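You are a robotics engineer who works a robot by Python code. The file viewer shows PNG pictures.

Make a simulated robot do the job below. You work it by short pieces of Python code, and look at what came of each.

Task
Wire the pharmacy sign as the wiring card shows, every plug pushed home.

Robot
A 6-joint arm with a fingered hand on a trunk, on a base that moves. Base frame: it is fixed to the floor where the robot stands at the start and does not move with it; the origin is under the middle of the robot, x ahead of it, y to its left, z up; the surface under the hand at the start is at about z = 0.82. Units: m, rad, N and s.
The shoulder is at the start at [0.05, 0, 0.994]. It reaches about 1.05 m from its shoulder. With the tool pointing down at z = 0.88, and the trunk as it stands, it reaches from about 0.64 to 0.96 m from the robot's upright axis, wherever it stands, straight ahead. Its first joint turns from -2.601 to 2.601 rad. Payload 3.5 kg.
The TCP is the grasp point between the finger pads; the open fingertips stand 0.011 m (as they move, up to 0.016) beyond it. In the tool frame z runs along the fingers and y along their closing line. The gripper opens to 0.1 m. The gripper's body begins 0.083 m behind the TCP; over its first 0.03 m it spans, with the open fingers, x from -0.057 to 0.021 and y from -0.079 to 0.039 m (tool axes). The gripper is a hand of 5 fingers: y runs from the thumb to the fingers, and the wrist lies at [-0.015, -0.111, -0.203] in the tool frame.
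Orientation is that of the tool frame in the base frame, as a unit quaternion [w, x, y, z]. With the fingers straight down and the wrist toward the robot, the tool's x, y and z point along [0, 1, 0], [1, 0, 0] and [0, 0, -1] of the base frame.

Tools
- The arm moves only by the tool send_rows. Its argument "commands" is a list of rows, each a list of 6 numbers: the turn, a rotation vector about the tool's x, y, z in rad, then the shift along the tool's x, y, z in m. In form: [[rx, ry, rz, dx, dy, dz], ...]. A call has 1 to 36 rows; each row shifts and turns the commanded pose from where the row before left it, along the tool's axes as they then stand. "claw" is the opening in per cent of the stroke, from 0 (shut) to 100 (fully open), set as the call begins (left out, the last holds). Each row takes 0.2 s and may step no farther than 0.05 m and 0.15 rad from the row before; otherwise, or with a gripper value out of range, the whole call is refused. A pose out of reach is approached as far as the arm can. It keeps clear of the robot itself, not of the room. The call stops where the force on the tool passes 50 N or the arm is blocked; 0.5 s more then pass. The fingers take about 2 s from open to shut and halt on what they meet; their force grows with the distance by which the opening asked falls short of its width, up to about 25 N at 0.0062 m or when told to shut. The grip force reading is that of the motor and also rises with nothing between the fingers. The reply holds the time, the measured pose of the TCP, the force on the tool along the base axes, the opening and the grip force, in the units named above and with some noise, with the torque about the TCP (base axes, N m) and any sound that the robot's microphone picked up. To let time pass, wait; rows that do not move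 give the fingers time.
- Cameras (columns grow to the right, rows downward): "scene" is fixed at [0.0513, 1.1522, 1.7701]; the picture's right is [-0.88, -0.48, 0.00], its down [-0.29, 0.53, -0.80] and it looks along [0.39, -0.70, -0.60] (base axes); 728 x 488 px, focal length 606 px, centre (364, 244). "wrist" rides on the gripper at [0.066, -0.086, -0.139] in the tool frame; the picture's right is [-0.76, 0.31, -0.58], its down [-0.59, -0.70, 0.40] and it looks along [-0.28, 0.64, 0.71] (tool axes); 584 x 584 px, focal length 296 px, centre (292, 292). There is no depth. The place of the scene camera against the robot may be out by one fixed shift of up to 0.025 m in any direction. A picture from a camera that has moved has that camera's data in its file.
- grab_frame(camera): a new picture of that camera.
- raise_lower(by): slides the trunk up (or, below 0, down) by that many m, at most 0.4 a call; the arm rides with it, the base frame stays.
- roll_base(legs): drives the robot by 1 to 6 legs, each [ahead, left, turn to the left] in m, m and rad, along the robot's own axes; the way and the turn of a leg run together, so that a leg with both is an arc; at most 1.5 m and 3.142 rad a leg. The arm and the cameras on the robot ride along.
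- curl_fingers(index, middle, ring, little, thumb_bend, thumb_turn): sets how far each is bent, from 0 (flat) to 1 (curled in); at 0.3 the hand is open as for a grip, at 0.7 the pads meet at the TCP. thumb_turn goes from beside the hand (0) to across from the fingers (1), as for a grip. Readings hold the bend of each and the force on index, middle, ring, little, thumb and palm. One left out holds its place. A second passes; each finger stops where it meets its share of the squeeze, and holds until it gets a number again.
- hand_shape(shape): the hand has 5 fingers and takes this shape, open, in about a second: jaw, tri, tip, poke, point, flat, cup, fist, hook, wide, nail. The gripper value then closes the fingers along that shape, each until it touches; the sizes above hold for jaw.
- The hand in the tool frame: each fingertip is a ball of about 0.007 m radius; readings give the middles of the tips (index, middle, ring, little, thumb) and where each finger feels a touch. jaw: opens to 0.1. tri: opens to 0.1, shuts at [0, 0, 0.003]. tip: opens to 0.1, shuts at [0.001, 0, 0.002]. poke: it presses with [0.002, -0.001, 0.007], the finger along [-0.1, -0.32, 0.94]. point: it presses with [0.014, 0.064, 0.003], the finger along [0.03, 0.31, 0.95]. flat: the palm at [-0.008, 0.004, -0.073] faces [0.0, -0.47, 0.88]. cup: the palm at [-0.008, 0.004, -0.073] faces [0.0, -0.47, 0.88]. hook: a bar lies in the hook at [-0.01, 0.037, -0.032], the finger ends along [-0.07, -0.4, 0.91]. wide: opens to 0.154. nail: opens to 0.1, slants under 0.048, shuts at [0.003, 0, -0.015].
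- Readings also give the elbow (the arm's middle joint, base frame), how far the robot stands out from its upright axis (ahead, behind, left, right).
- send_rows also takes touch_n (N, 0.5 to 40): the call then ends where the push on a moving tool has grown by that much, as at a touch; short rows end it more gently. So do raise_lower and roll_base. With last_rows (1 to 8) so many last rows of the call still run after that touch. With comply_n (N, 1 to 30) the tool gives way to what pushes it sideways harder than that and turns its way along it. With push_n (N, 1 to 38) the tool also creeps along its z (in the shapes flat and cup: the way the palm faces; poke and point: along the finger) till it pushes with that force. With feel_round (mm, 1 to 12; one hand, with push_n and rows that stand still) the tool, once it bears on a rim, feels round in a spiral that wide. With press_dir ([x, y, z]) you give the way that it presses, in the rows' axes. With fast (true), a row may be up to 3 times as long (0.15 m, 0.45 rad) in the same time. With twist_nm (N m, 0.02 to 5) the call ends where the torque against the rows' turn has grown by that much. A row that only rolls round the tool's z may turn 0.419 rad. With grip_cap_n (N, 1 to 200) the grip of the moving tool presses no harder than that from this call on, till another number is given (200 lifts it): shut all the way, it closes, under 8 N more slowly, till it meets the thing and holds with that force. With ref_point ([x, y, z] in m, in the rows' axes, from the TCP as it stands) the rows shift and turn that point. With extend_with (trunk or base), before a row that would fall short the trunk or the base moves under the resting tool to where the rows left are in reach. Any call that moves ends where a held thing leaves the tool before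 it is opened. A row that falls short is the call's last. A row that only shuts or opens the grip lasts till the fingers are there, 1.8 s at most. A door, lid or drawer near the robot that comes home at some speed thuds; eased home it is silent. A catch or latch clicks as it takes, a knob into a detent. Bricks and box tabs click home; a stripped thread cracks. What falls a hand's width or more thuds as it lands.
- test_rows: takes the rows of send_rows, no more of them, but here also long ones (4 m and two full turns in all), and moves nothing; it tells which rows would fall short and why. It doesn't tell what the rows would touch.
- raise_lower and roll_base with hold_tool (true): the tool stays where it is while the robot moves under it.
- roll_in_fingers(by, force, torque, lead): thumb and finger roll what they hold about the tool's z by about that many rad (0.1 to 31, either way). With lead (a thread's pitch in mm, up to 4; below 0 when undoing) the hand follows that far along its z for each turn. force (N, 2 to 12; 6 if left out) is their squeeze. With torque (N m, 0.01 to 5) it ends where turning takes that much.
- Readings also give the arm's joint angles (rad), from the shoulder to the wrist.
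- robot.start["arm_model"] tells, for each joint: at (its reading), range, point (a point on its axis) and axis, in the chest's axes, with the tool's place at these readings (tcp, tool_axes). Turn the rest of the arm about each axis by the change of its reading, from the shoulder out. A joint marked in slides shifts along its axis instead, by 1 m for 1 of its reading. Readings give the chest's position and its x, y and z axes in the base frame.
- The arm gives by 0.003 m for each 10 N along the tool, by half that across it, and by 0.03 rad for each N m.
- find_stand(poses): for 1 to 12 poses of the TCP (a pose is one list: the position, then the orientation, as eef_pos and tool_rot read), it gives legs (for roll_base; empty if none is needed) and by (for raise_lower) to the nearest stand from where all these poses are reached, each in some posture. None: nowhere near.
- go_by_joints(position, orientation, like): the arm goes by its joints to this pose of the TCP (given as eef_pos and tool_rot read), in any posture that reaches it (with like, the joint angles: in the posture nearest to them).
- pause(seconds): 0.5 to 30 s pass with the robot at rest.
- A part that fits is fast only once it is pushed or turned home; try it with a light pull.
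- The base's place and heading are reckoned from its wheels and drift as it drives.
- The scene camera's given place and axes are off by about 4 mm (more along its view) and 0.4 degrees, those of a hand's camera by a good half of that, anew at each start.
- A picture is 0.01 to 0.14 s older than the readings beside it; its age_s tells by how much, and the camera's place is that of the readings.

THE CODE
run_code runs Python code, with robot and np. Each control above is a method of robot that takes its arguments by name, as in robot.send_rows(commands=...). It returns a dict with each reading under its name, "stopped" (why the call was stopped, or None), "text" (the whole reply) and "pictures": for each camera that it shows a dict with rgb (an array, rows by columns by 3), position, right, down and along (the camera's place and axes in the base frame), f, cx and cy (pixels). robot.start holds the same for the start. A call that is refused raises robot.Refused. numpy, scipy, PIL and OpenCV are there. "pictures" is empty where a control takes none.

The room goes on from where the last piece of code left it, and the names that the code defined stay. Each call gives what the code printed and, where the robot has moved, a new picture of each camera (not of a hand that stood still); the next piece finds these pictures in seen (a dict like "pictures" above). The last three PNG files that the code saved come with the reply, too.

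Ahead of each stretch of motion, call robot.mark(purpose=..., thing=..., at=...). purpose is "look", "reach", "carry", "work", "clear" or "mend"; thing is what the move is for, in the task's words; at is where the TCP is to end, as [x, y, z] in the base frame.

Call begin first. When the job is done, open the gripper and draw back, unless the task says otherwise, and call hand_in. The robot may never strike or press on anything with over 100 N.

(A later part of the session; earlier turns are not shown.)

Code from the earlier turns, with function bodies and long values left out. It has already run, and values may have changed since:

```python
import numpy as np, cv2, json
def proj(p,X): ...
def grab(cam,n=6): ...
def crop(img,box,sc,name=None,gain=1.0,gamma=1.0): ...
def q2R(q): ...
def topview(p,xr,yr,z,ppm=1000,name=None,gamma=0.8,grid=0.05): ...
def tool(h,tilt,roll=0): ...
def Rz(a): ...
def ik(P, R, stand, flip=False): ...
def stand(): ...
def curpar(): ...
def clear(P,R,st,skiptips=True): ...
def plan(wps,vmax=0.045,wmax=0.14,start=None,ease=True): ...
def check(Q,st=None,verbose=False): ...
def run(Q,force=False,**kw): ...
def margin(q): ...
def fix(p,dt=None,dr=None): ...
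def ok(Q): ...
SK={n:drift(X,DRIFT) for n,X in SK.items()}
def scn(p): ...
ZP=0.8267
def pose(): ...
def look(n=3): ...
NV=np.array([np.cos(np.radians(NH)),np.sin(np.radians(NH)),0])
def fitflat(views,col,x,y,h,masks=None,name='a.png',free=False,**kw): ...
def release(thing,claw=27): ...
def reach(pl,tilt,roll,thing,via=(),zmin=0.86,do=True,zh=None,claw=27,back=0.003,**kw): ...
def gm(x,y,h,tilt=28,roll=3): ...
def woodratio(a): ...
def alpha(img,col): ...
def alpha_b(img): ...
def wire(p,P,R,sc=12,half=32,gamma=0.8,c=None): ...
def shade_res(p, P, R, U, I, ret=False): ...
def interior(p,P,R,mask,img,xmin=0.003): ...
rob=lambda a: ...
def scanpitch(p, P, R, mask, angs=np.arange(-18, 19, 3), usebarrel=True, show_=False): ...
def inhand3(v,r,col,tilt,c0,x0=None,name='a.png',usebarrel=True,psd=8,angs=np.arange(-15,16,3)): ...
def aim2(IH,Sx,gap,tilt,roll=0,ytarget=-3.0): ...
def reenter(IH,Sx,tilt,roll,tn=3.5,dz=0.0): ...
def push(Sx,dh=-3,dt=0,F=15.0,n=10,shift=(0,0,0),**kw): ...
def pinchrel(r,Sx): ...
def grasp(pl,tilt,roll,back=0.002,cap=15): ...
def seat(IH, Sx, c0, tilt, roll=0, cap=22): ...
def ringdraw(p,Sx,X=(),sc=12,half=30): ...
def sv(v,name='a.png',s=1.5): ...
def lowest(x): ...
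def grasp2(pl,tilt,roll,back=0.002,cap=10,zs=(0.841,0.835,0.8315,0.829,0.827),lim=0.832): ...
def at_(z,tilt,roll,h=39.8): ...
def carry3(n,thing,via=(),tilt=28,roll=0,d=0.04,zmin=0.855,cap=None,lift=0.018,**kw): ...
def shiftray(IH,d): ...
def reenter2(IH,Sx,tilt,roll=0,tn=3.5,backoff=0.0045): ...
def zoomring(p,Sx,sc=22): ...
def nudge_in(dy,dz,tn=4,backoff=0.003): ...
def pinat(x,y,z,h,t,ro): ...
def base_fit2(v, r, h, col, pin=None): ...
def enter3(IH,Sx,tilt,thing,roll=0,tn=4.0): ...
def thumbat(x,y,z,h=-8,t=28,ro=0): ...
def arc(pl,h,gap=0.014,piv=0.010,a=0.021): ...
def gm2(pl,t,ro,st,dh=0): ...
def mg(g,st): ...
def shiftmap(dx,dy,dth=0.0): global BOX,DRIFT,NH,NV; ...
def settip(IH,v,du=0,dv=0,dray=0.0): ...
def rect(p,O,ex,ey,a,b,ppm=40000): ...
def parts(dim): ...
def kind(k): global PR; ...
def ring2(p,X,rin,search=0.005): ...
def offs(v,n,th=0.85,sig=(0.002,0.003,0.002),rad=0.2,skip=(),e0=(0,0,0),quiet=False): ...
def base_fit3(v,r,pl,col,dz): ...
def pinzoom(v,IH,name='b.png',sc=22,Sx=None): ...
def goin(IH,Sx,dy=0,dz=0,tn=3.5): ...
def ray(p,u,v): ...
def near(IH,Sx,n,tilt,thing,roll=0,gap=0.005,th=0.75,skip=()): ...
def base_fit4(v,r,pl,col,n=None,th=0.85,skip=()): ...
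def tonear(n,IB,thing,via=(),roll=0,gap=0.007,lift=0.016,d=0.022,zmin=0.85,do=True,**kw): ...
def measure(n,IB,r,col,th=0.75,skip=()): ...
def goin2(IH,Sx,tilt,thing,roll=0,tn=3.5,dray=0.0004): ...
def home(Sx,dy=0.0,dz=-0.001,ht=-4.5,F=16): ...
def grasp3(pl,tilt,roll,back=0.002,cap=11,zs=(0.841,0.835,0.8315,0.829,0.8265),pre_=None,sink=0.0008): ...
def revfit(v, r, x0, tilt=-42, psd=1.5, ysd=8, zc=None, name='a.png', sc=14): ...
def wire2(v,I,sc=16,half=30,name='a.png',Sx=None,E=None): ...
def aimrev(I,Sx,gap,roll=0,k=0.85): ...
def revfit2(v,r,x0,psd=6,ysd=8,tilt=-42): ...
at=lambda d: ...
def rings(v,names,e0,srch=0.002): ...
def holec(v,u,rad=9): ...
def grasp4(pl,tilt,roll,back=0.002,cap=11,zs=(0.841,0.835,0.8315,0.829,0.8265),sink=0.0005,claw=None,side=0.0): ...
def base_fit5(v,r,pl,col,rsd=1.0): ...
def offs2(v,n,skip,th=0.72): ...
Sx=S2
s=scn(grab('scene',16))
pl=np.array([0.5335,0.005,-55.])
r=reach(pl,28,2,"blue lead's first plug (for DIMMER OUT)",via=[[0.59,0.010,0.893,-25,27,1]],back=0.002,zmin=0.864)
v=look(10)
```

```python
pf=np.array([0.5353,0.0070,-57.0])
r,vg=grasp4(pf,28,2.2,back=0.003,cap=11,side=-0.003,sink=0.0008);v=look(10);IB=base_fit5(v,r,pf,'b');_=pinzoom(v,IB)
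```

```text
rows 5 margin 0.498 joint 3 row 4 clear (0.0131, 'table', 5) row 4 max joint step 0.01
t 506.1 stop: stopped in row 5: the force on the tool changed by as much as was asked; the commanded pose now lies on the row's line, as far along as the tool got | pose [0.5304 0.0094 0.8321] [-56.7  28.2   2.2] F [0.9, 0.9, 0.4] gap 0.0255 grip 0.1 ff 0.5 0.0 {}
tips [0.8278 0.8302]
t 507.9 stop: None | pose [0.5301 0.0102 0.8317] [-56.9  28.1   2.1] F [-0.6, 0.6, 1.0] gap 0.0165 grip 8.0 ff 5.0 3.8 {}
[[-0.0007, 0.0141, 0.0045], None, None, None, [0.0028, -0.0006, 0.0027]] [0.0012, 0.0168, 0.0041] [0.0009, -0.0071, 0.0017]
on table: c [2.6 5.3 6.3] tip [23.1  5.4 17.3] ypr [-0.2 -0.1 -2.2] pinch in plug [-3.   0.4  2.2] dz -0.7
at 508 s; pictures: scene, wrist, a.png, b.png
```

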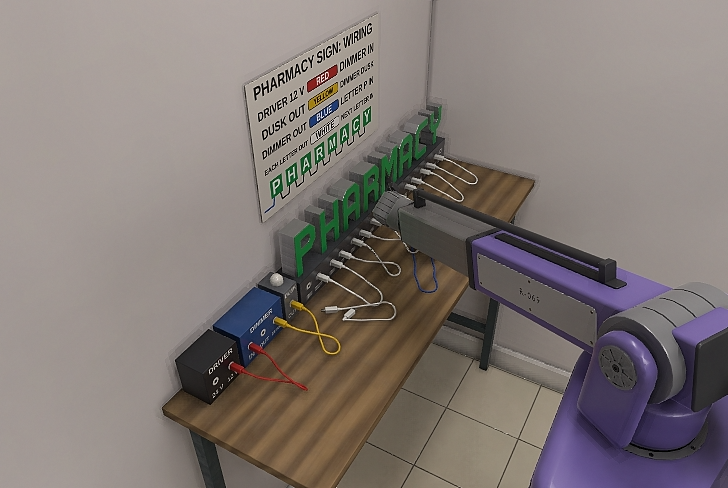

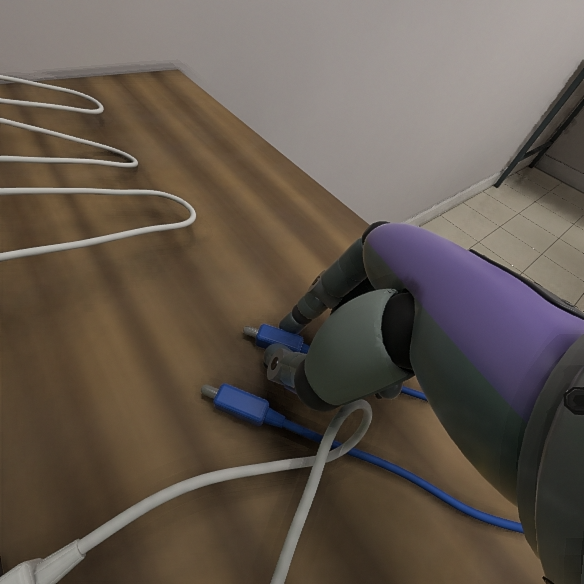

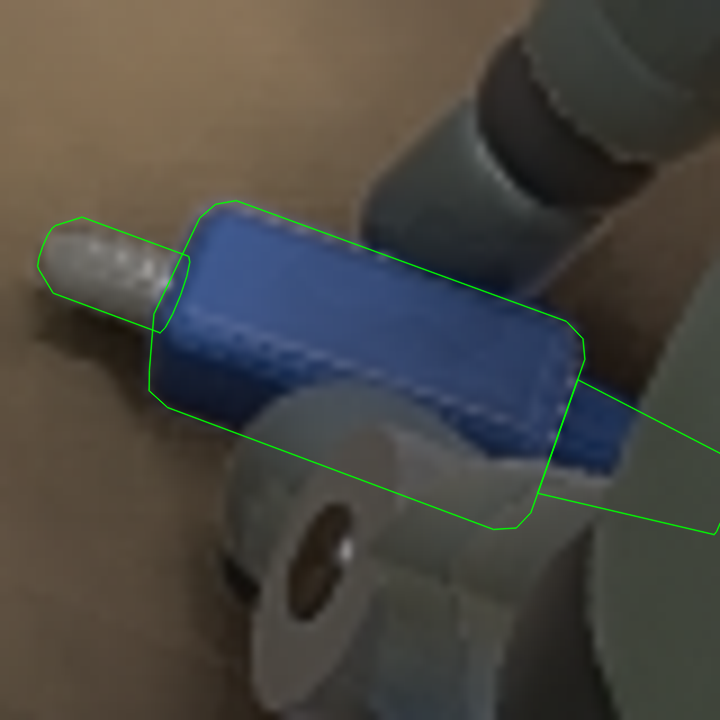

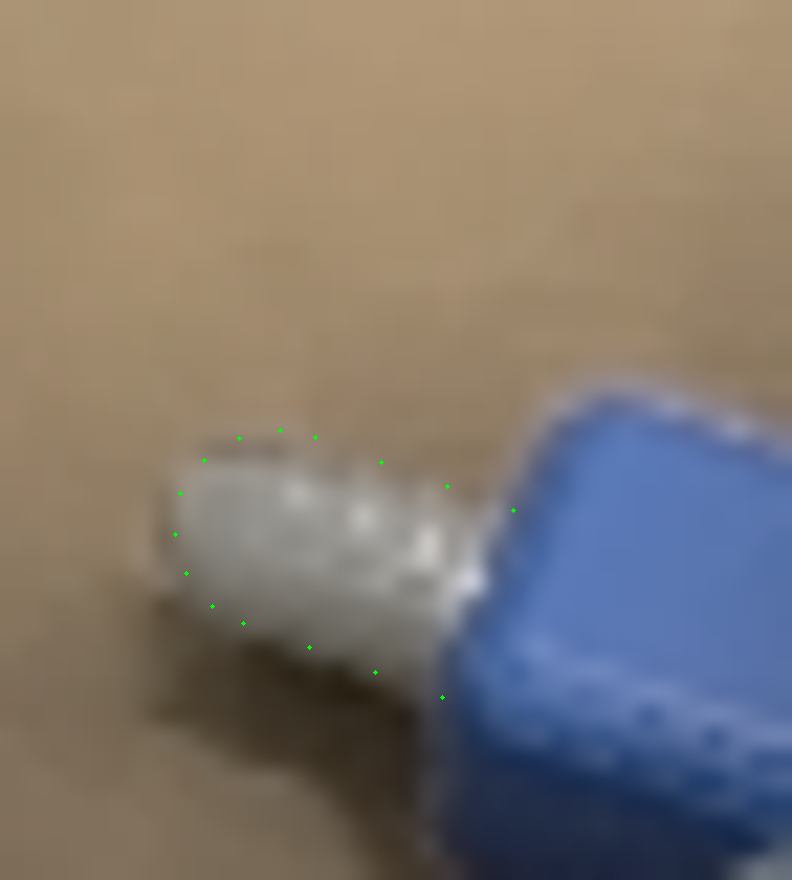

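```python
p=curpar();a=p.copy();a[2]+=0.012
W=[[0.518,0.008,0.875,-56,28,2],[0.485,0.075,0.935,-52,28,1],[0.468,0.22,0.975,-48,26,0],[0.475,0.38,1.0,-43,24,0],[0.492,0.515,1.015,-38,22,0]]
Q=np.vstack([a,plan(W,start=a,vmax=0.032)]);check(Q[1:]);print(ok(Q))
for q in Q[::3]: k=ik(q[:3],tool(*q[3:]),stand());print(np.round(q,3),np.round(margin(k),2))
print(SK['dOUT'],SK['Pin'],gm(0.45,0.25,-80),gm(0.45,0.25,100,-42,2))
```

```text
rows 20 margin 0.084 joint 3 row 14 clear (0.0445, 'table', 5) row 0 max joint step 0.06
True
[  0.53    0.01    0.843 -56.842  28.098   2.175] [0.52 3.  ]
[  0.5     0.031   0.909 -54.078  28.      1.531] [0.69 6.  ]
[  0.478   0.112   0.949 -50.756  27.727   0.628] [0.49 3.  ]
[  0.468   0.202   0.971 -48.497  26.26    0.024] [0.25 3.  ]
[  0.47    0.294   0.988 -45.784  25.083   0.   ] [0.12 3.  ]
[  0.475   0.386   1.001 -42.789  23.916   0.   ] [0.08 3.  ]
[  0.486   0.478   1.011 -39.434  22.574   0.   ] [0.16 3.  ]
[0.6759 0.4991 0.8641] [0.6745 0.3309 0.8641]  0.03  0.05/6 c0.016 -0.22 -0.27/3 c0.016
at 508 s; pictures: scene, wrist
```

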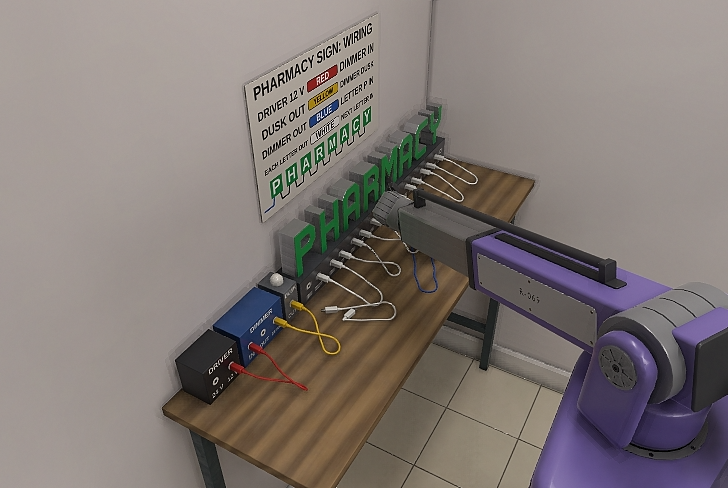

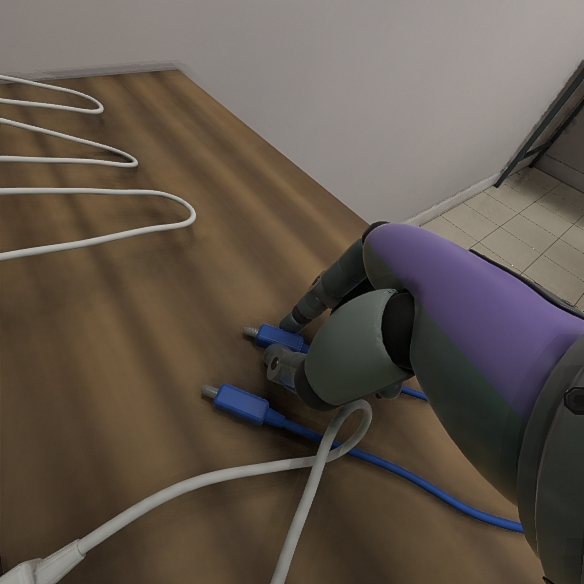

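```python
robot.mark(purpose="carry",thing="blue lead toward DIMMER OUT",at=W[-1][:3]);r=run(Q,force=True);print(r['touch'],r['fingertips'][0],r['fingertips'][4])
v=look(10);topview(fix(v),(0.37,0.70),(0.0,0.62),ZP,1900,'b.png');crop(v['rgb'],(205,275,335,395),7,name='a.png',gamma=0.8)
```

```text
rows 21 margin 0.084 joint 3 row 15 clear (0.027, 'table', 5) row 0 max joint step 0.06
t 513.3 stop: None | pose [0.4924 0.5137 1.0149] [-37.9  22.1  -0.2] F [0.2, -0.1, -0.5] gap 0.0134 grip 4.8 ff 3.7 3.7 {}
[[0.0007, 0.0115, 0.0036], None, None, None, [0.0012, 0.0003, 0.0019]] [0.0012, 0.0168, 0.0041] [0.0021, -0.0064, 0.0019]
at 513 s; pictures: scene, wrist, b.png, a.png
```

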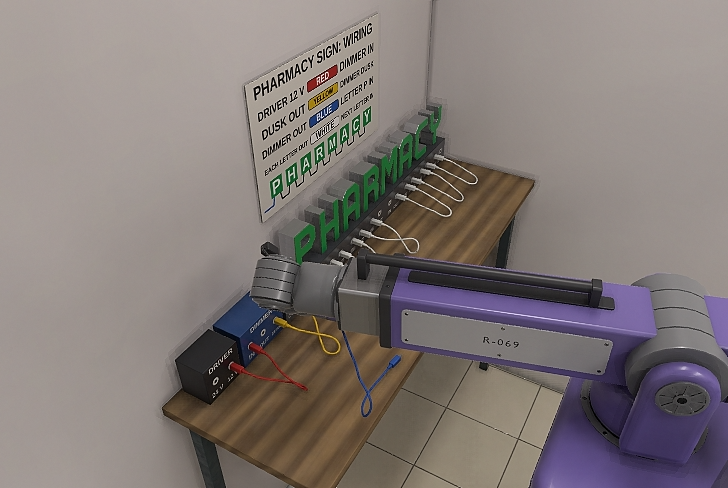

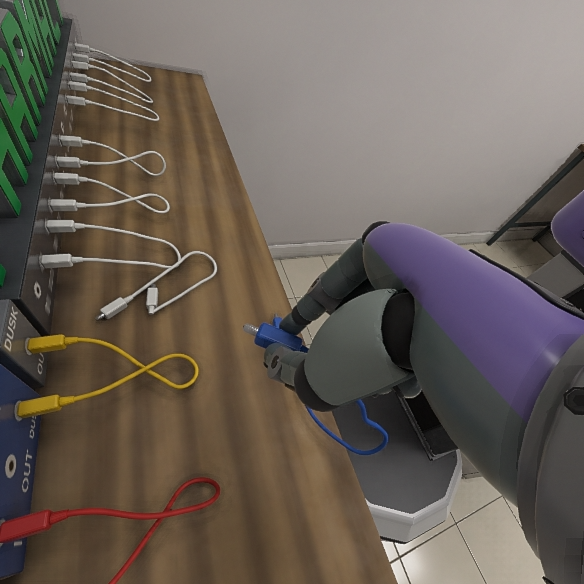

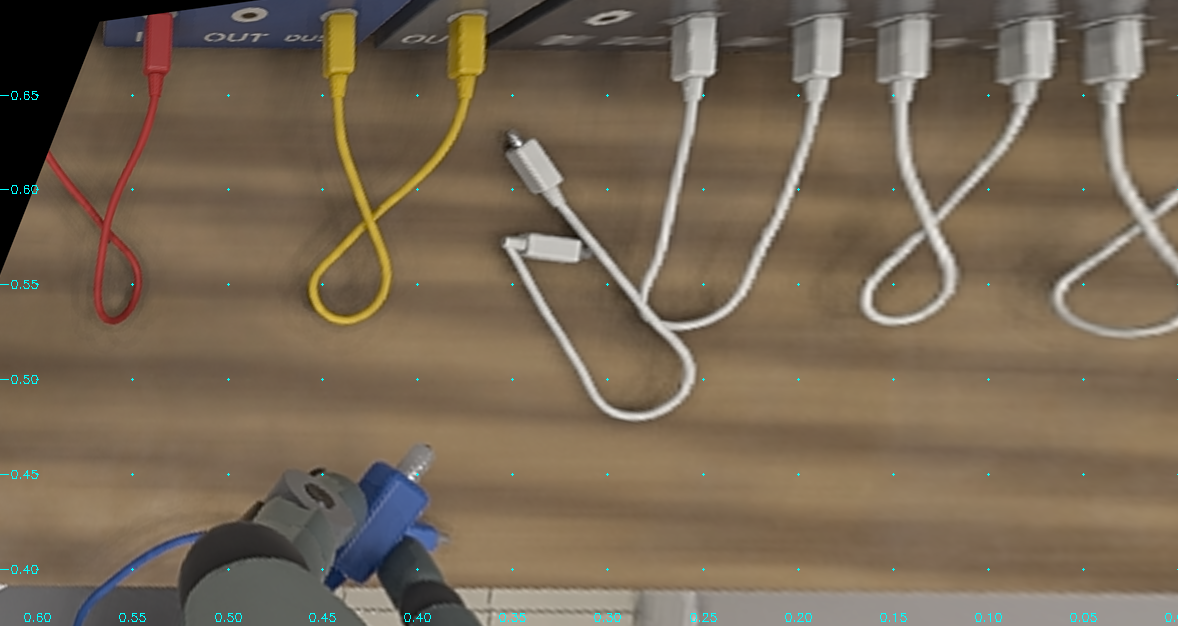

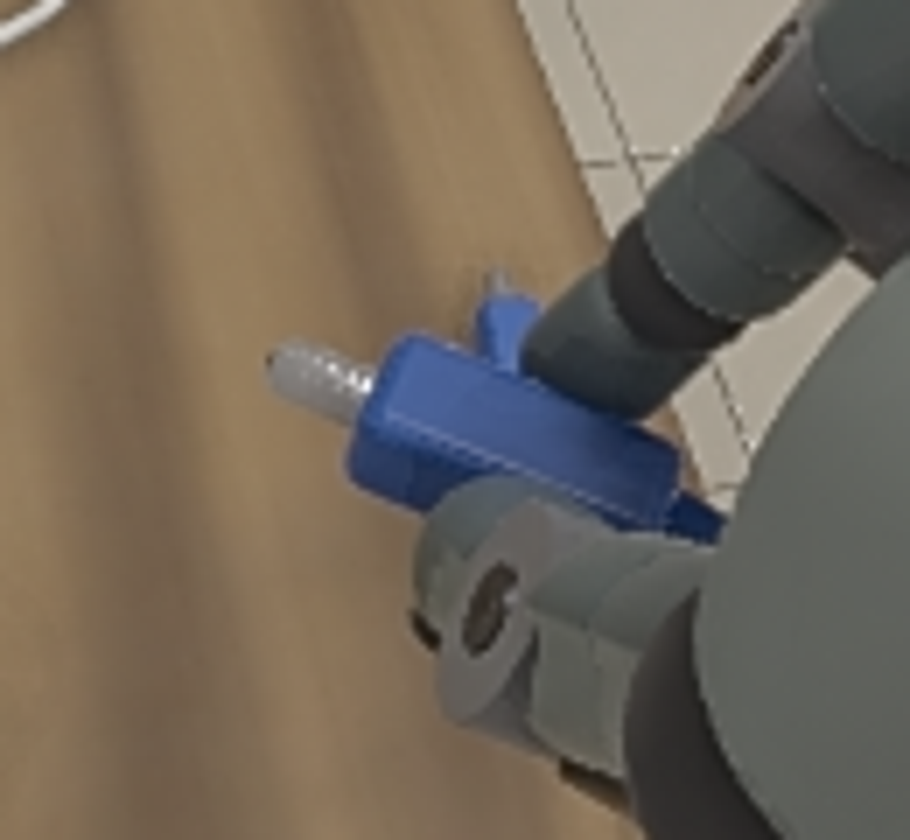

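```python
v=look(16);I1=inhand3(v,r,'b',28,IB['x'][:3],x0=IB['x']+[0,0,0,0,8,0],usebarrel=True,psd=14,name='a.png');_=pinzoom(v,I1)
s=scn(grab('scene',8));crop(s['rgb'],(300,300,430,440),7,name='c.png');print(offs(v,'dOUT',skip=('dIN','dDUSK','duskOUT','12V')),list(SK))
```

```text
in hand c [2.8 5.3 6.3] ypr [ 1.2  6.8 -4.2] contacts [[-3.0, -6.2, 1.4], [-2.9, 4.8, 3.9]] tip [24.5  4.8 14.8]
scan {-15: np.float64(18.6), -12: np.float64(13.1), -9: np.float64(8.2), -6: np.float64(4.3), -3: np.float64(2.4), 0: np.float64(2.3), 3: np.float64(1.6), 6: np.float64(0.0), 9: np.float64(0.7), 12: np.float64(6.3), 15: np.float64(17.7)}
  final c [2.8 5.5 6.3] ypr [ 2.5  8.9 -4.4] pitch sd 4.4 tip [24.8  4.4 13.9]
dOUT offset mm [ 0.6 -0.4  0.4] sd [0.7 1.4 1.7] {'Pin': 0.96} rms 0.19
[ 0.0006 -0.0004  0.0004] ['24V', '12V', 'dIN', 'dOUT', 'dDUSK', 'duskOUT', 'Pin', 'Pout', 'Hin', 'Hout', 'Ain', 'Aout', 'Rin', 'Rout', 'Min', 'Mout', 'A2in', 'A2out', 'Cin', 'Cout', 'Yin', 'Yout']
at 513 s; pictures: a.png, b.png, c.png
```

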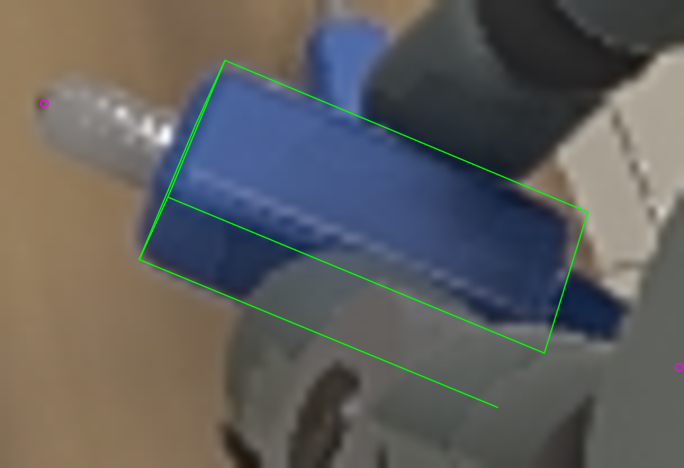

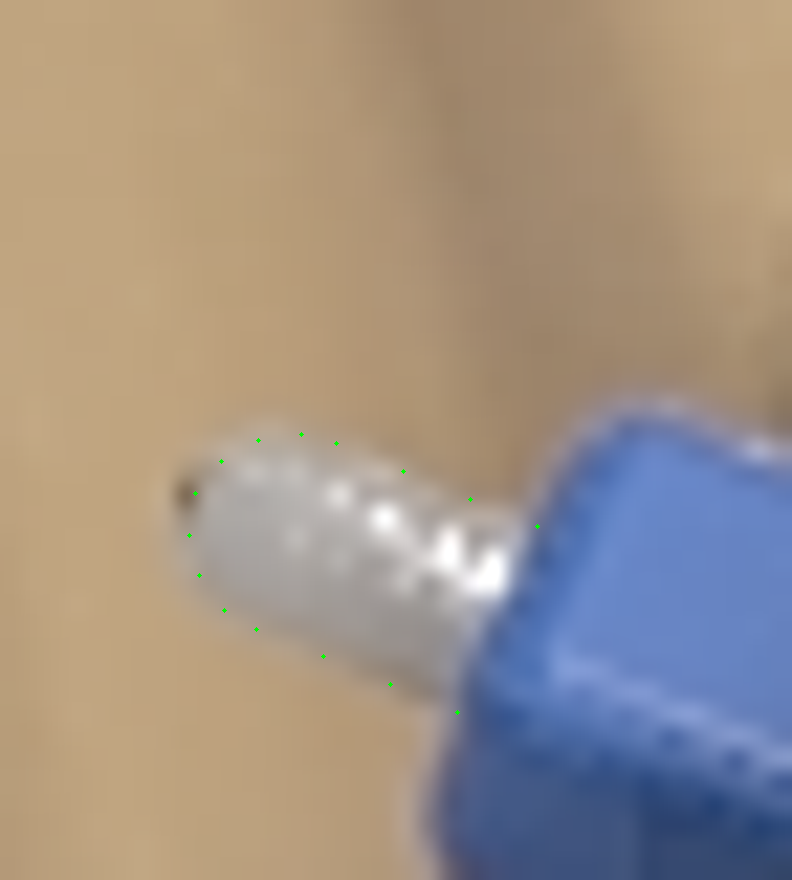

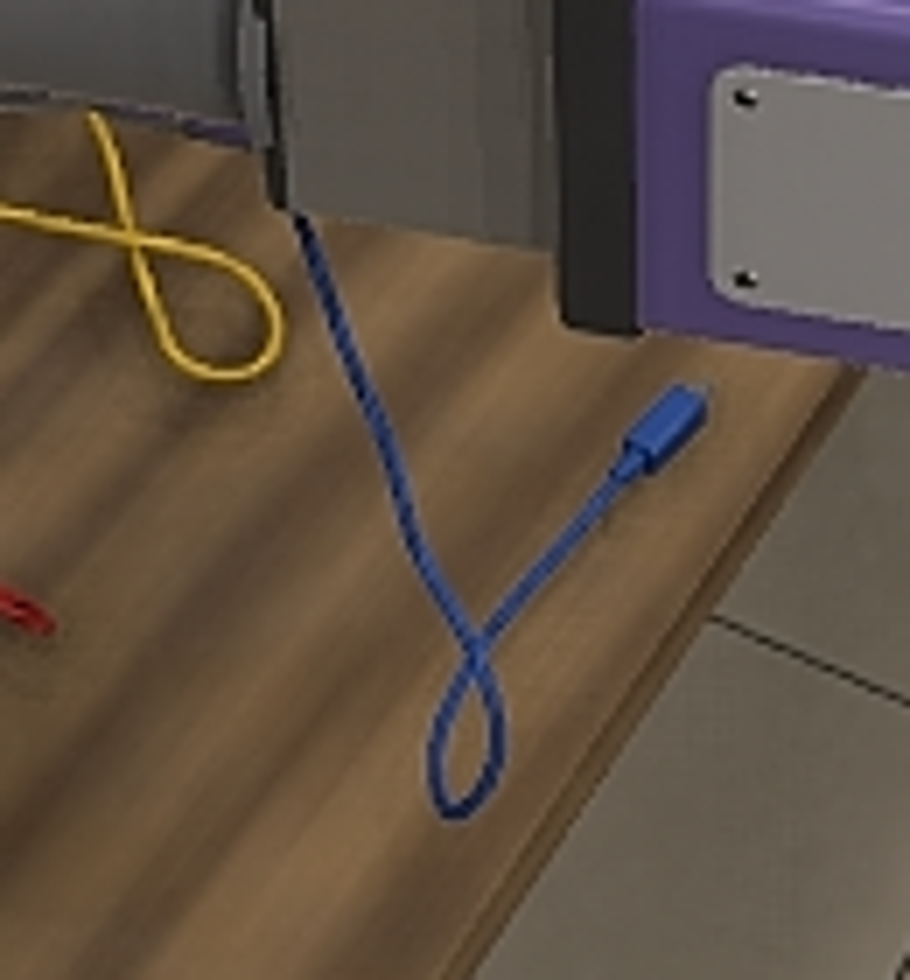

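```python
J=dict(I1);J['x']=I1['x'].copy();J['x'][4]=6.0;J['x'][3]=0.0;J['tilt']=28
g=aim2(J,SK['dOUT'],0.009,28,0);print(g);b=g-np.r_[NV*0.014,0,0,0]
W=[[0.555,0.505,0.975,-22,23,0],[0.60,0.503,0.905,-8,23,0],b]
Q=np.vstack([plan(W,vmax=0.028),g-np.r_[NV*0.005,0,0,0],g-np.r_[NV*0.001,0,0,0],g])
gg=g+np.r_[NV*0.021,0,0,0];print('seated clearance',clear(gg[:3],tool(*gg[3:]),stand()))
if check(Q) and ok(Q):
    robot.mark(purpose="carry",thing="blue plug to DIMMER OUT",at=[float(k) for k in g[:3]]);r=run(Q);print(r['touch'],r['fingertips'][0],r['fingertips'][4])
v=look(16);S2=SK['dOUT']+offs2(v,'dOUT',('dIN','dDUSK','duskOUT','12V'))
IH=inhand3(v,r,'b',28,I1['x'][:3],x0=I1['x'],usebarrel=False,psd=12);Pt,Rt=pose();print('tip-socket mm',np.round((Pt+Rt@IH['tip']-S2)*1000,1),'cam-eef',np.round((Pt-r['eef_pos'])*1000,1));_=pinzoom(v,IH,Sx=S2)
```

```text
[ 0.639   0.5053  0.8672 -3.4881 22.907  -0.2666]
seated clearance (0.0098, 'boxes', 2)
rows 12 margin 0.213 joint 5 row 0 clear (0.0308, 'boxes', 2) row 11 max joint step 0.10
rows 12 margin 0.213 joint 5 row 0 clear (0.0308, 'boxes', 2) row 11 max joint step 0.10
t 516.0 stop: None | pose [0.6379 0.5054 0.8681] [-3.4 23.  -0. ] F [0.7, 0.2, 1.1] gap 0.0076 grip 5.2 ff 4.9 4.8 {}
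[[0.0001, 0.0102, 0.0021], None, None, None, [0.0006, -0.0009, 0.0028]] [0.0013, 0.0161, 0.0029] [0.0017, -0.007, 0.0035]
dOUT offset mm [-0.  -0.8  0.2] sd [0.3 1.1 1.8] {'dOUT': 0.82} rms 0.13
in hand c [2.9 4.4 6.4] ypr [ 0.3  8.8 -5.8] contacts [[-4.1, -6.1, 2.6], [-3.3, 5.0, 3.2]] tip [24.9  4.3 14.1]
scan {-15: np.float64(5.0), -12: np.float64(2.5), -9: np.float64(0.4), -6: np.float64(0.0), -3: np.float64(0.4), 0: np.float64(0.8), 3: np.float64(1.8), 6: np.float64(4.9), 9: np.float64(10.1), 12: np.float64(19.4), 15: np.float64(30.3)}
  final c [2.9 4.5 6.4] ypr [-2.2  4.8 -5.4] pitch sd 4.3 tip [24.4  5.4 15.5]
tip-socket mm [-9.1  0.3 -0.8] cam-eef [0.8 0.2 0.3]
at 516 s; pictures: scene, wrist, a.png, b.png
```

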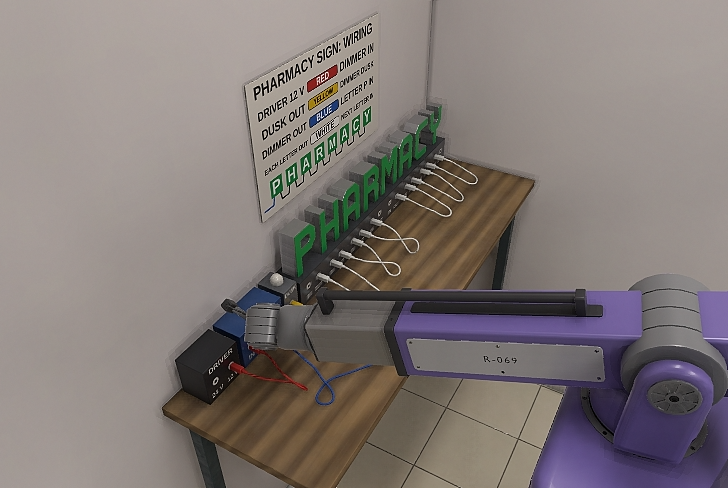

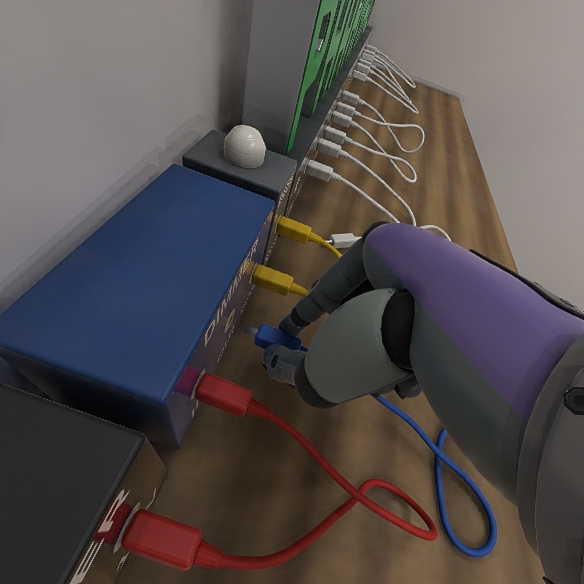

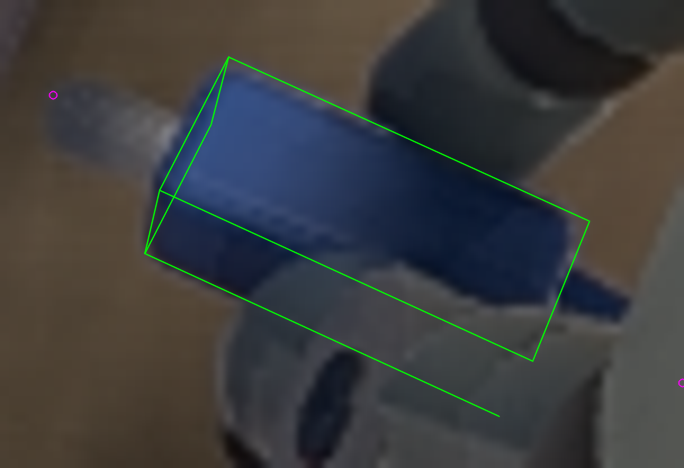

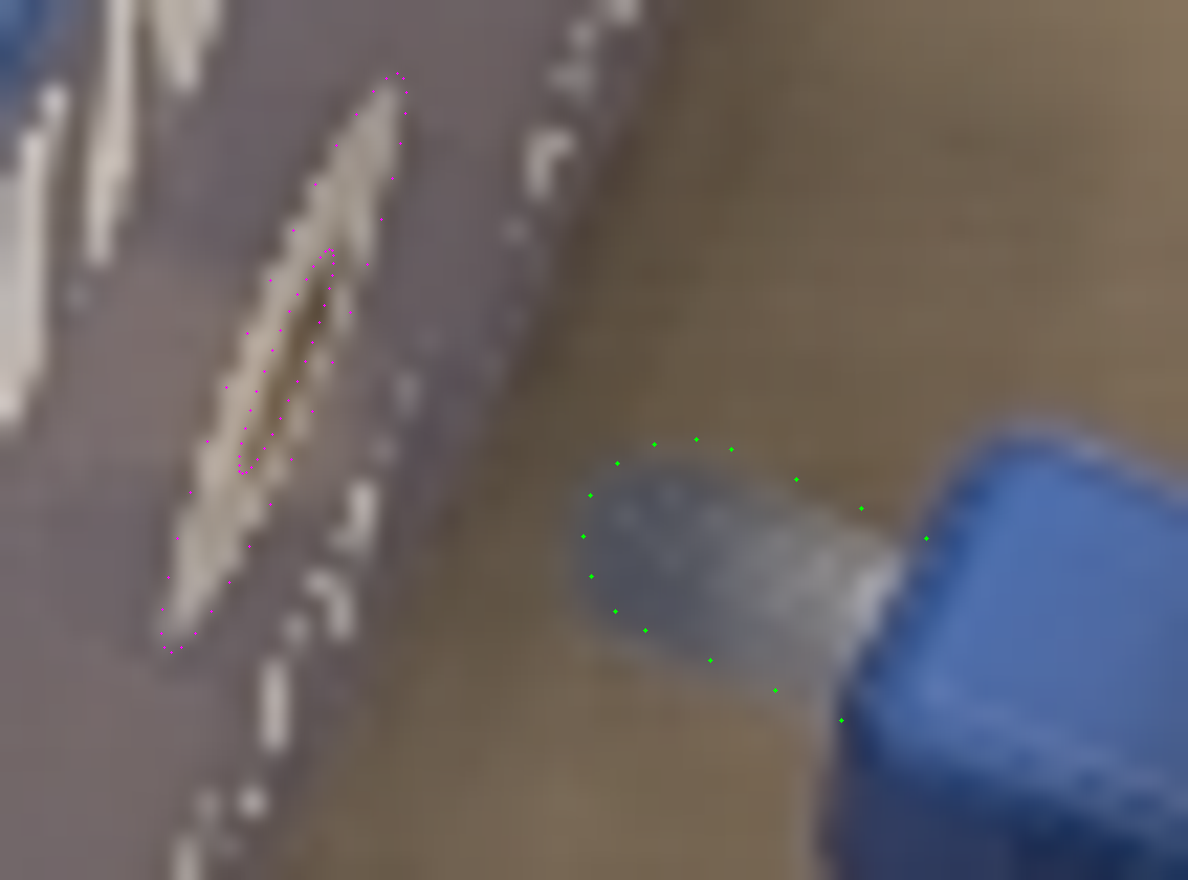

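```python
IH2=settip(IH,v,-0.7,0.9,0.0);IH2['x']=IH['x'].copy();IH2['x'][4]=6.0;IH2['x'][3]=-1.5;Sx=S2
r,v=goin2(IH2,Sx,28,"blue plug into DIMMER OUT",dray=0.0003);_=pinzoom(v,IH2)
```

```text
tip [24.4  4.8 15.9]
rows 5 margin 0.591 joint 3 row 0 clear (0.0131, 'boxes', 2) row 4 max joint step 0.00
t 517.6 stop: stopped in row 5: the force on the tool changed by as much as was asked; the commanded pose now lies on the row's line, as far along as the tool got | pose [0.6478 0.5042 0.8684] [-2.2 23.  -0. ] F [0.2, -0.7, 0.0] gap 0.0075 grip 7.4 ff 6.7 6.7 {}
tip-socket mm [ 1.7  0.5 -1.1] None
pinch-socket mm [-25.2   0.8   1.6]
[[0.0004, 0.0118, 0.0032], None, None, None, [0.0008, -0.0005, 0.0033]] [0.001, 0.0155, 0.0035] [0.0022, -0.0056, 0.0033]
at 518 s; pictures: scene, wrist, a.png, b.png
```

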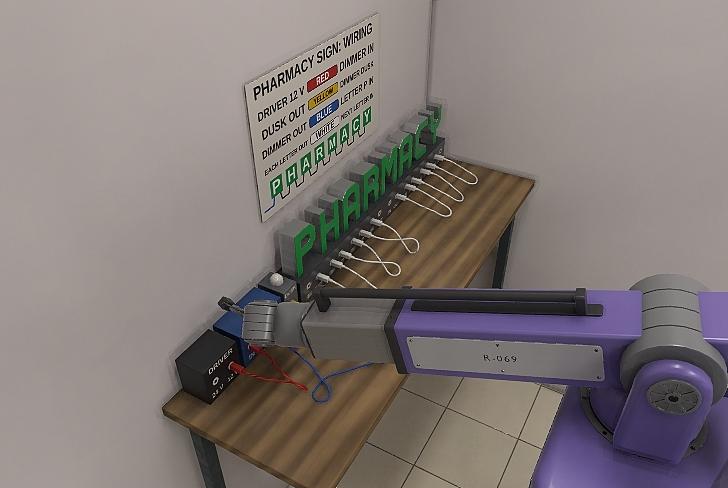

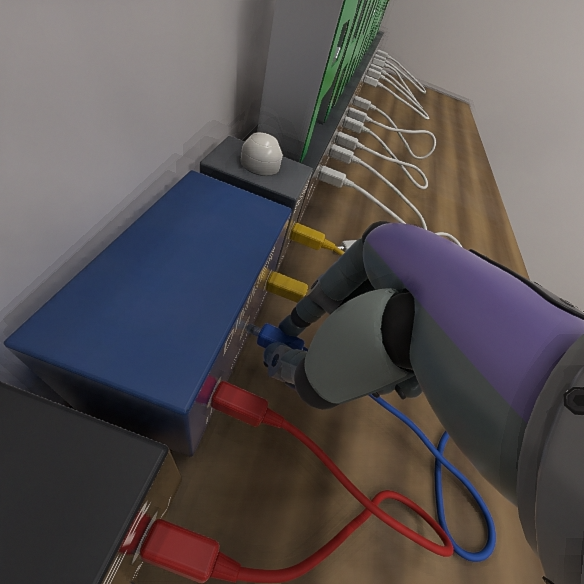

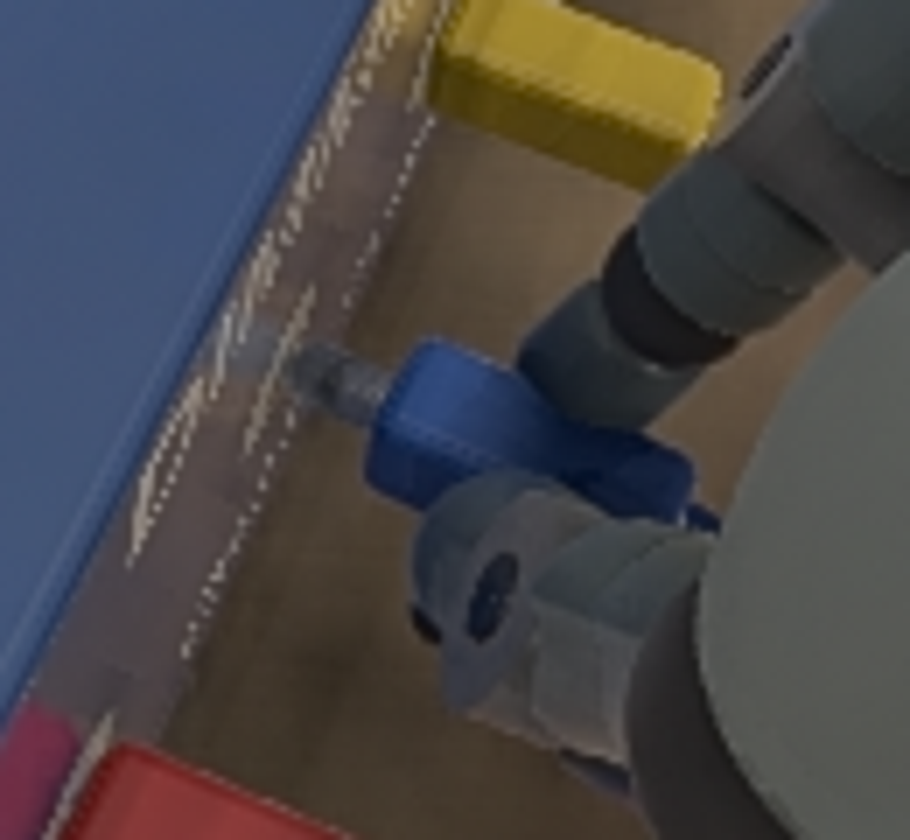

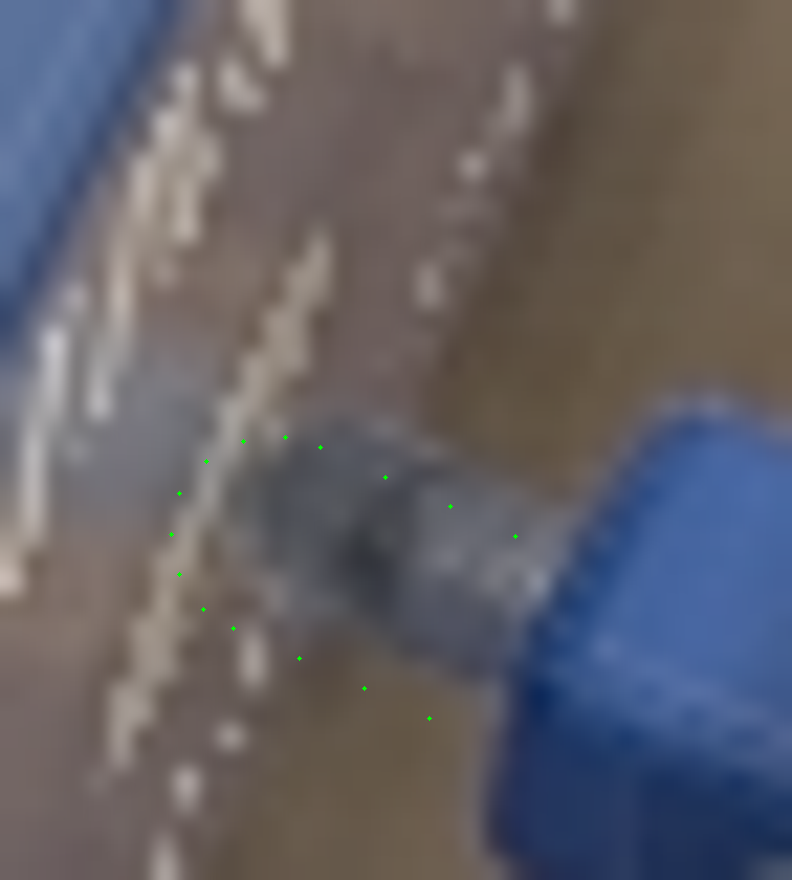

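```python
robot.mark(purpose="mend",thing="blue plug into DIMMER OUT",at=[float(k) for k in curpar()[:3]+[0.008,0,0.002]])
P0=np.array(r['eef_pos']);r,v=nudge_in(0.0003,0.0018,tn=3.5);print(np.round((np.array(r['eef_pos'])-P0)*1000,1),r['touch'],r['fingertips'][0],r['fingertips'][4]);_=pinzoom(v,IH2);crop(v['rgb'],(205,275,335,395),7,name='a.png',gamma=0.8)
```

```text
rows 5 margin 0.620 joint 3 row 1 clear (0.0115, 'boxes', 2) row 4 max joint step 0.00
t 519.2 stop: stopped in row 5: the force on the tool changed by as much as was asked; the commanded pose now lies on the row's line, as far along as the tool got | pose [0.6487 0.5056 0.8711] [-2.1 23.  -0.2] F [-1.0, 0.4, 0.3] gap 0.0121 grip 6.3 ff 5.5 5.9 {}
advance mm [1.4 0.6 2.5]
[0.9 1.4 2.7] [[0.0013, 0.0117, 0.0025], None, None, None, [0.0009, -0.0001, 0.0033]] [0.001, 0.0155, 0.0035] [0.001, -0.0063, 0.0022]
at 519 s; pictures: scene, wrist, b.png, a.png
```

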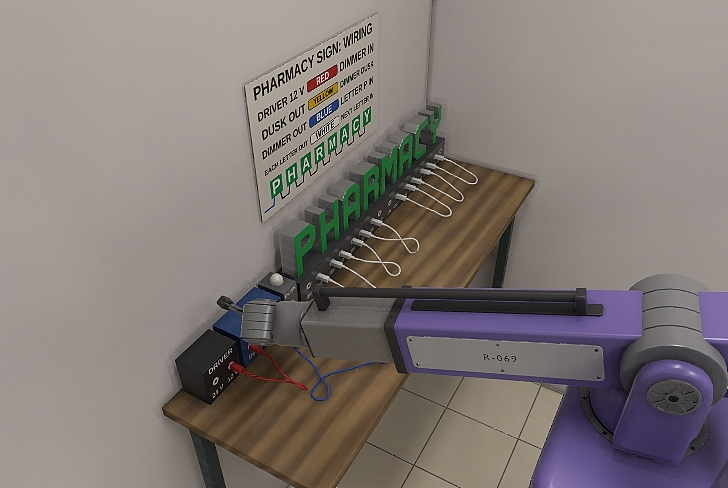

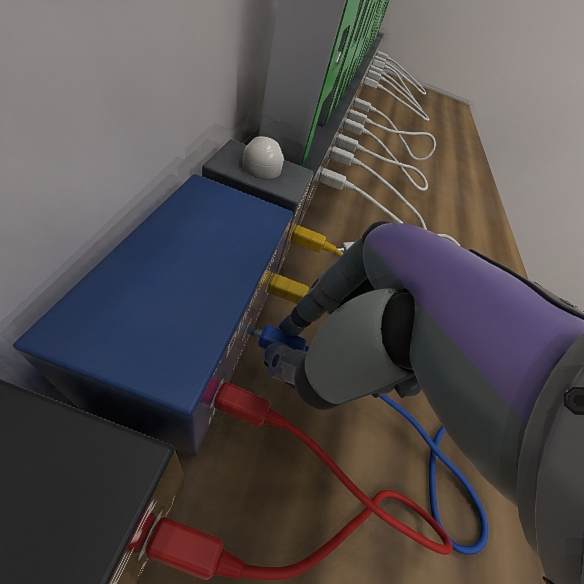

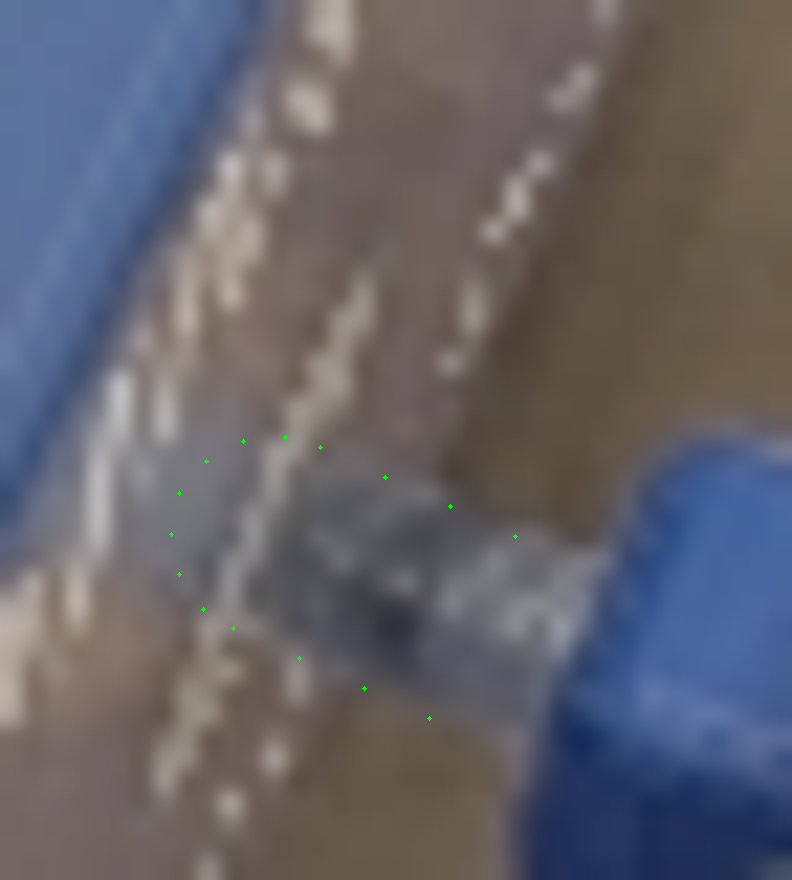

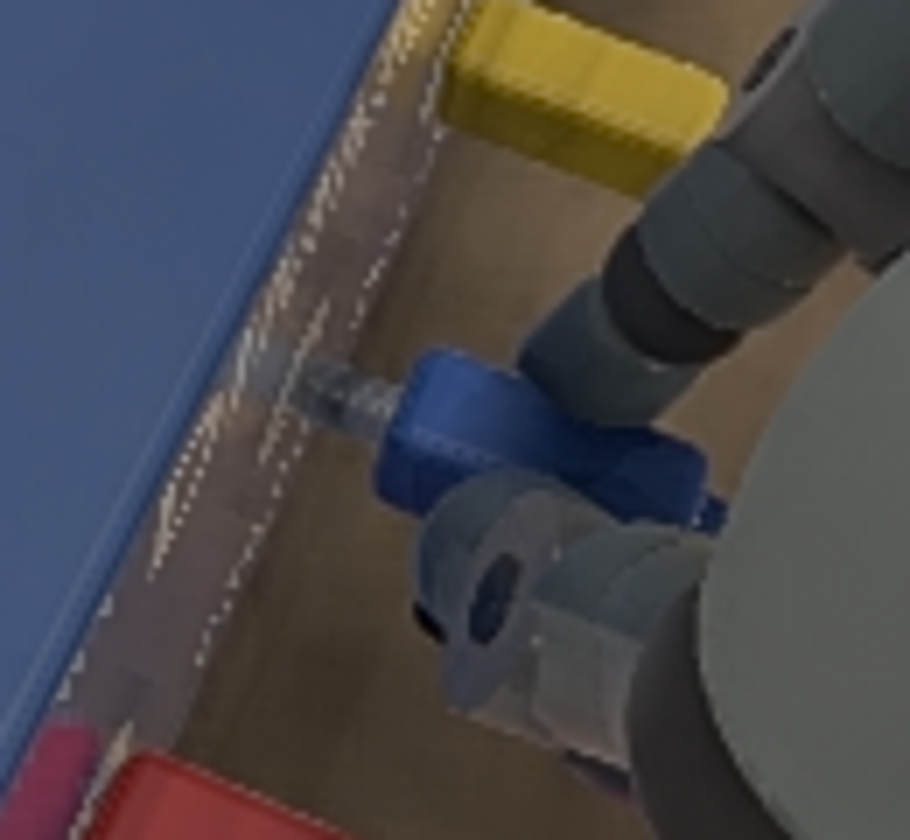

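```python
v=look(30);VB2=v;Pt,Rt=pose();print('cam-eef',np.round((Pt-r['eef_pos'])*1000,1),r['eef_pos'])
I3=inhand3(v,r,'b',28,IH['x'][:3]-[0.002,0,0.001],x0=IH['x']+[-0.002,0.0005,-0.001,0,0,8],usebarrel=False,psd=12)
Pe,Re=np.array(r['eef_pos']),q2R(r['tool_rot']);print('tip - map (eef frame)',np.round((Pe+Re@I3['tip']-SK['dOUT'])*1000,1),'tip - Sx',np.round((Pt+Rt@I3['tip']-Sx)*1000,1))
crop(v['rgb'],(232,308,312,368),14,name='b.png',gamma=0.55,gain=1.3)
s=scn(grab('scene',16));u=proj(s,SK['dOUT']).astype(int);crop(s['rgb'],(u[0]-30,u[1]-25,u[0]+35,u[1]+30),14,name='c.png',gamma=0.7)
```

```text
cam-eef [ 1.8 -0.2 -0. ] [0.6487, 0.5056, 0.8711]
in hand c [0.5 5.2 5.5] ypr [ 0.4  4.1 -4. ] contacts [[-0.5, -6.7, 2.6], [-0.5, 5.1, 2.5]] tip [21.8  5.  14.9]
scan {-15: np.float64(29.2), -12: np.float64(25.5), -9: np.float64(20.6), -6: np.float64(13.9), -3: np.float64(7.7), 0: np.float64(3.9), 3: np.float64(1.9), 6: np.float64(0.8), 9: np.float64(0.0), 12: np.float64(2.4), 15: np.float64(11.7)}
  final c [0.5 5.3 5.4] ypr [ 3.3  9.1 -4.6] pitch sd 3.3 tip [22.5  3.9 13. ]
tip - map (eef frame) [-1.6  1.6  3.8] tip - Sx [0.2 2.2 3.6]
at 519 s; pictures: a.png, b.png, c.png
```

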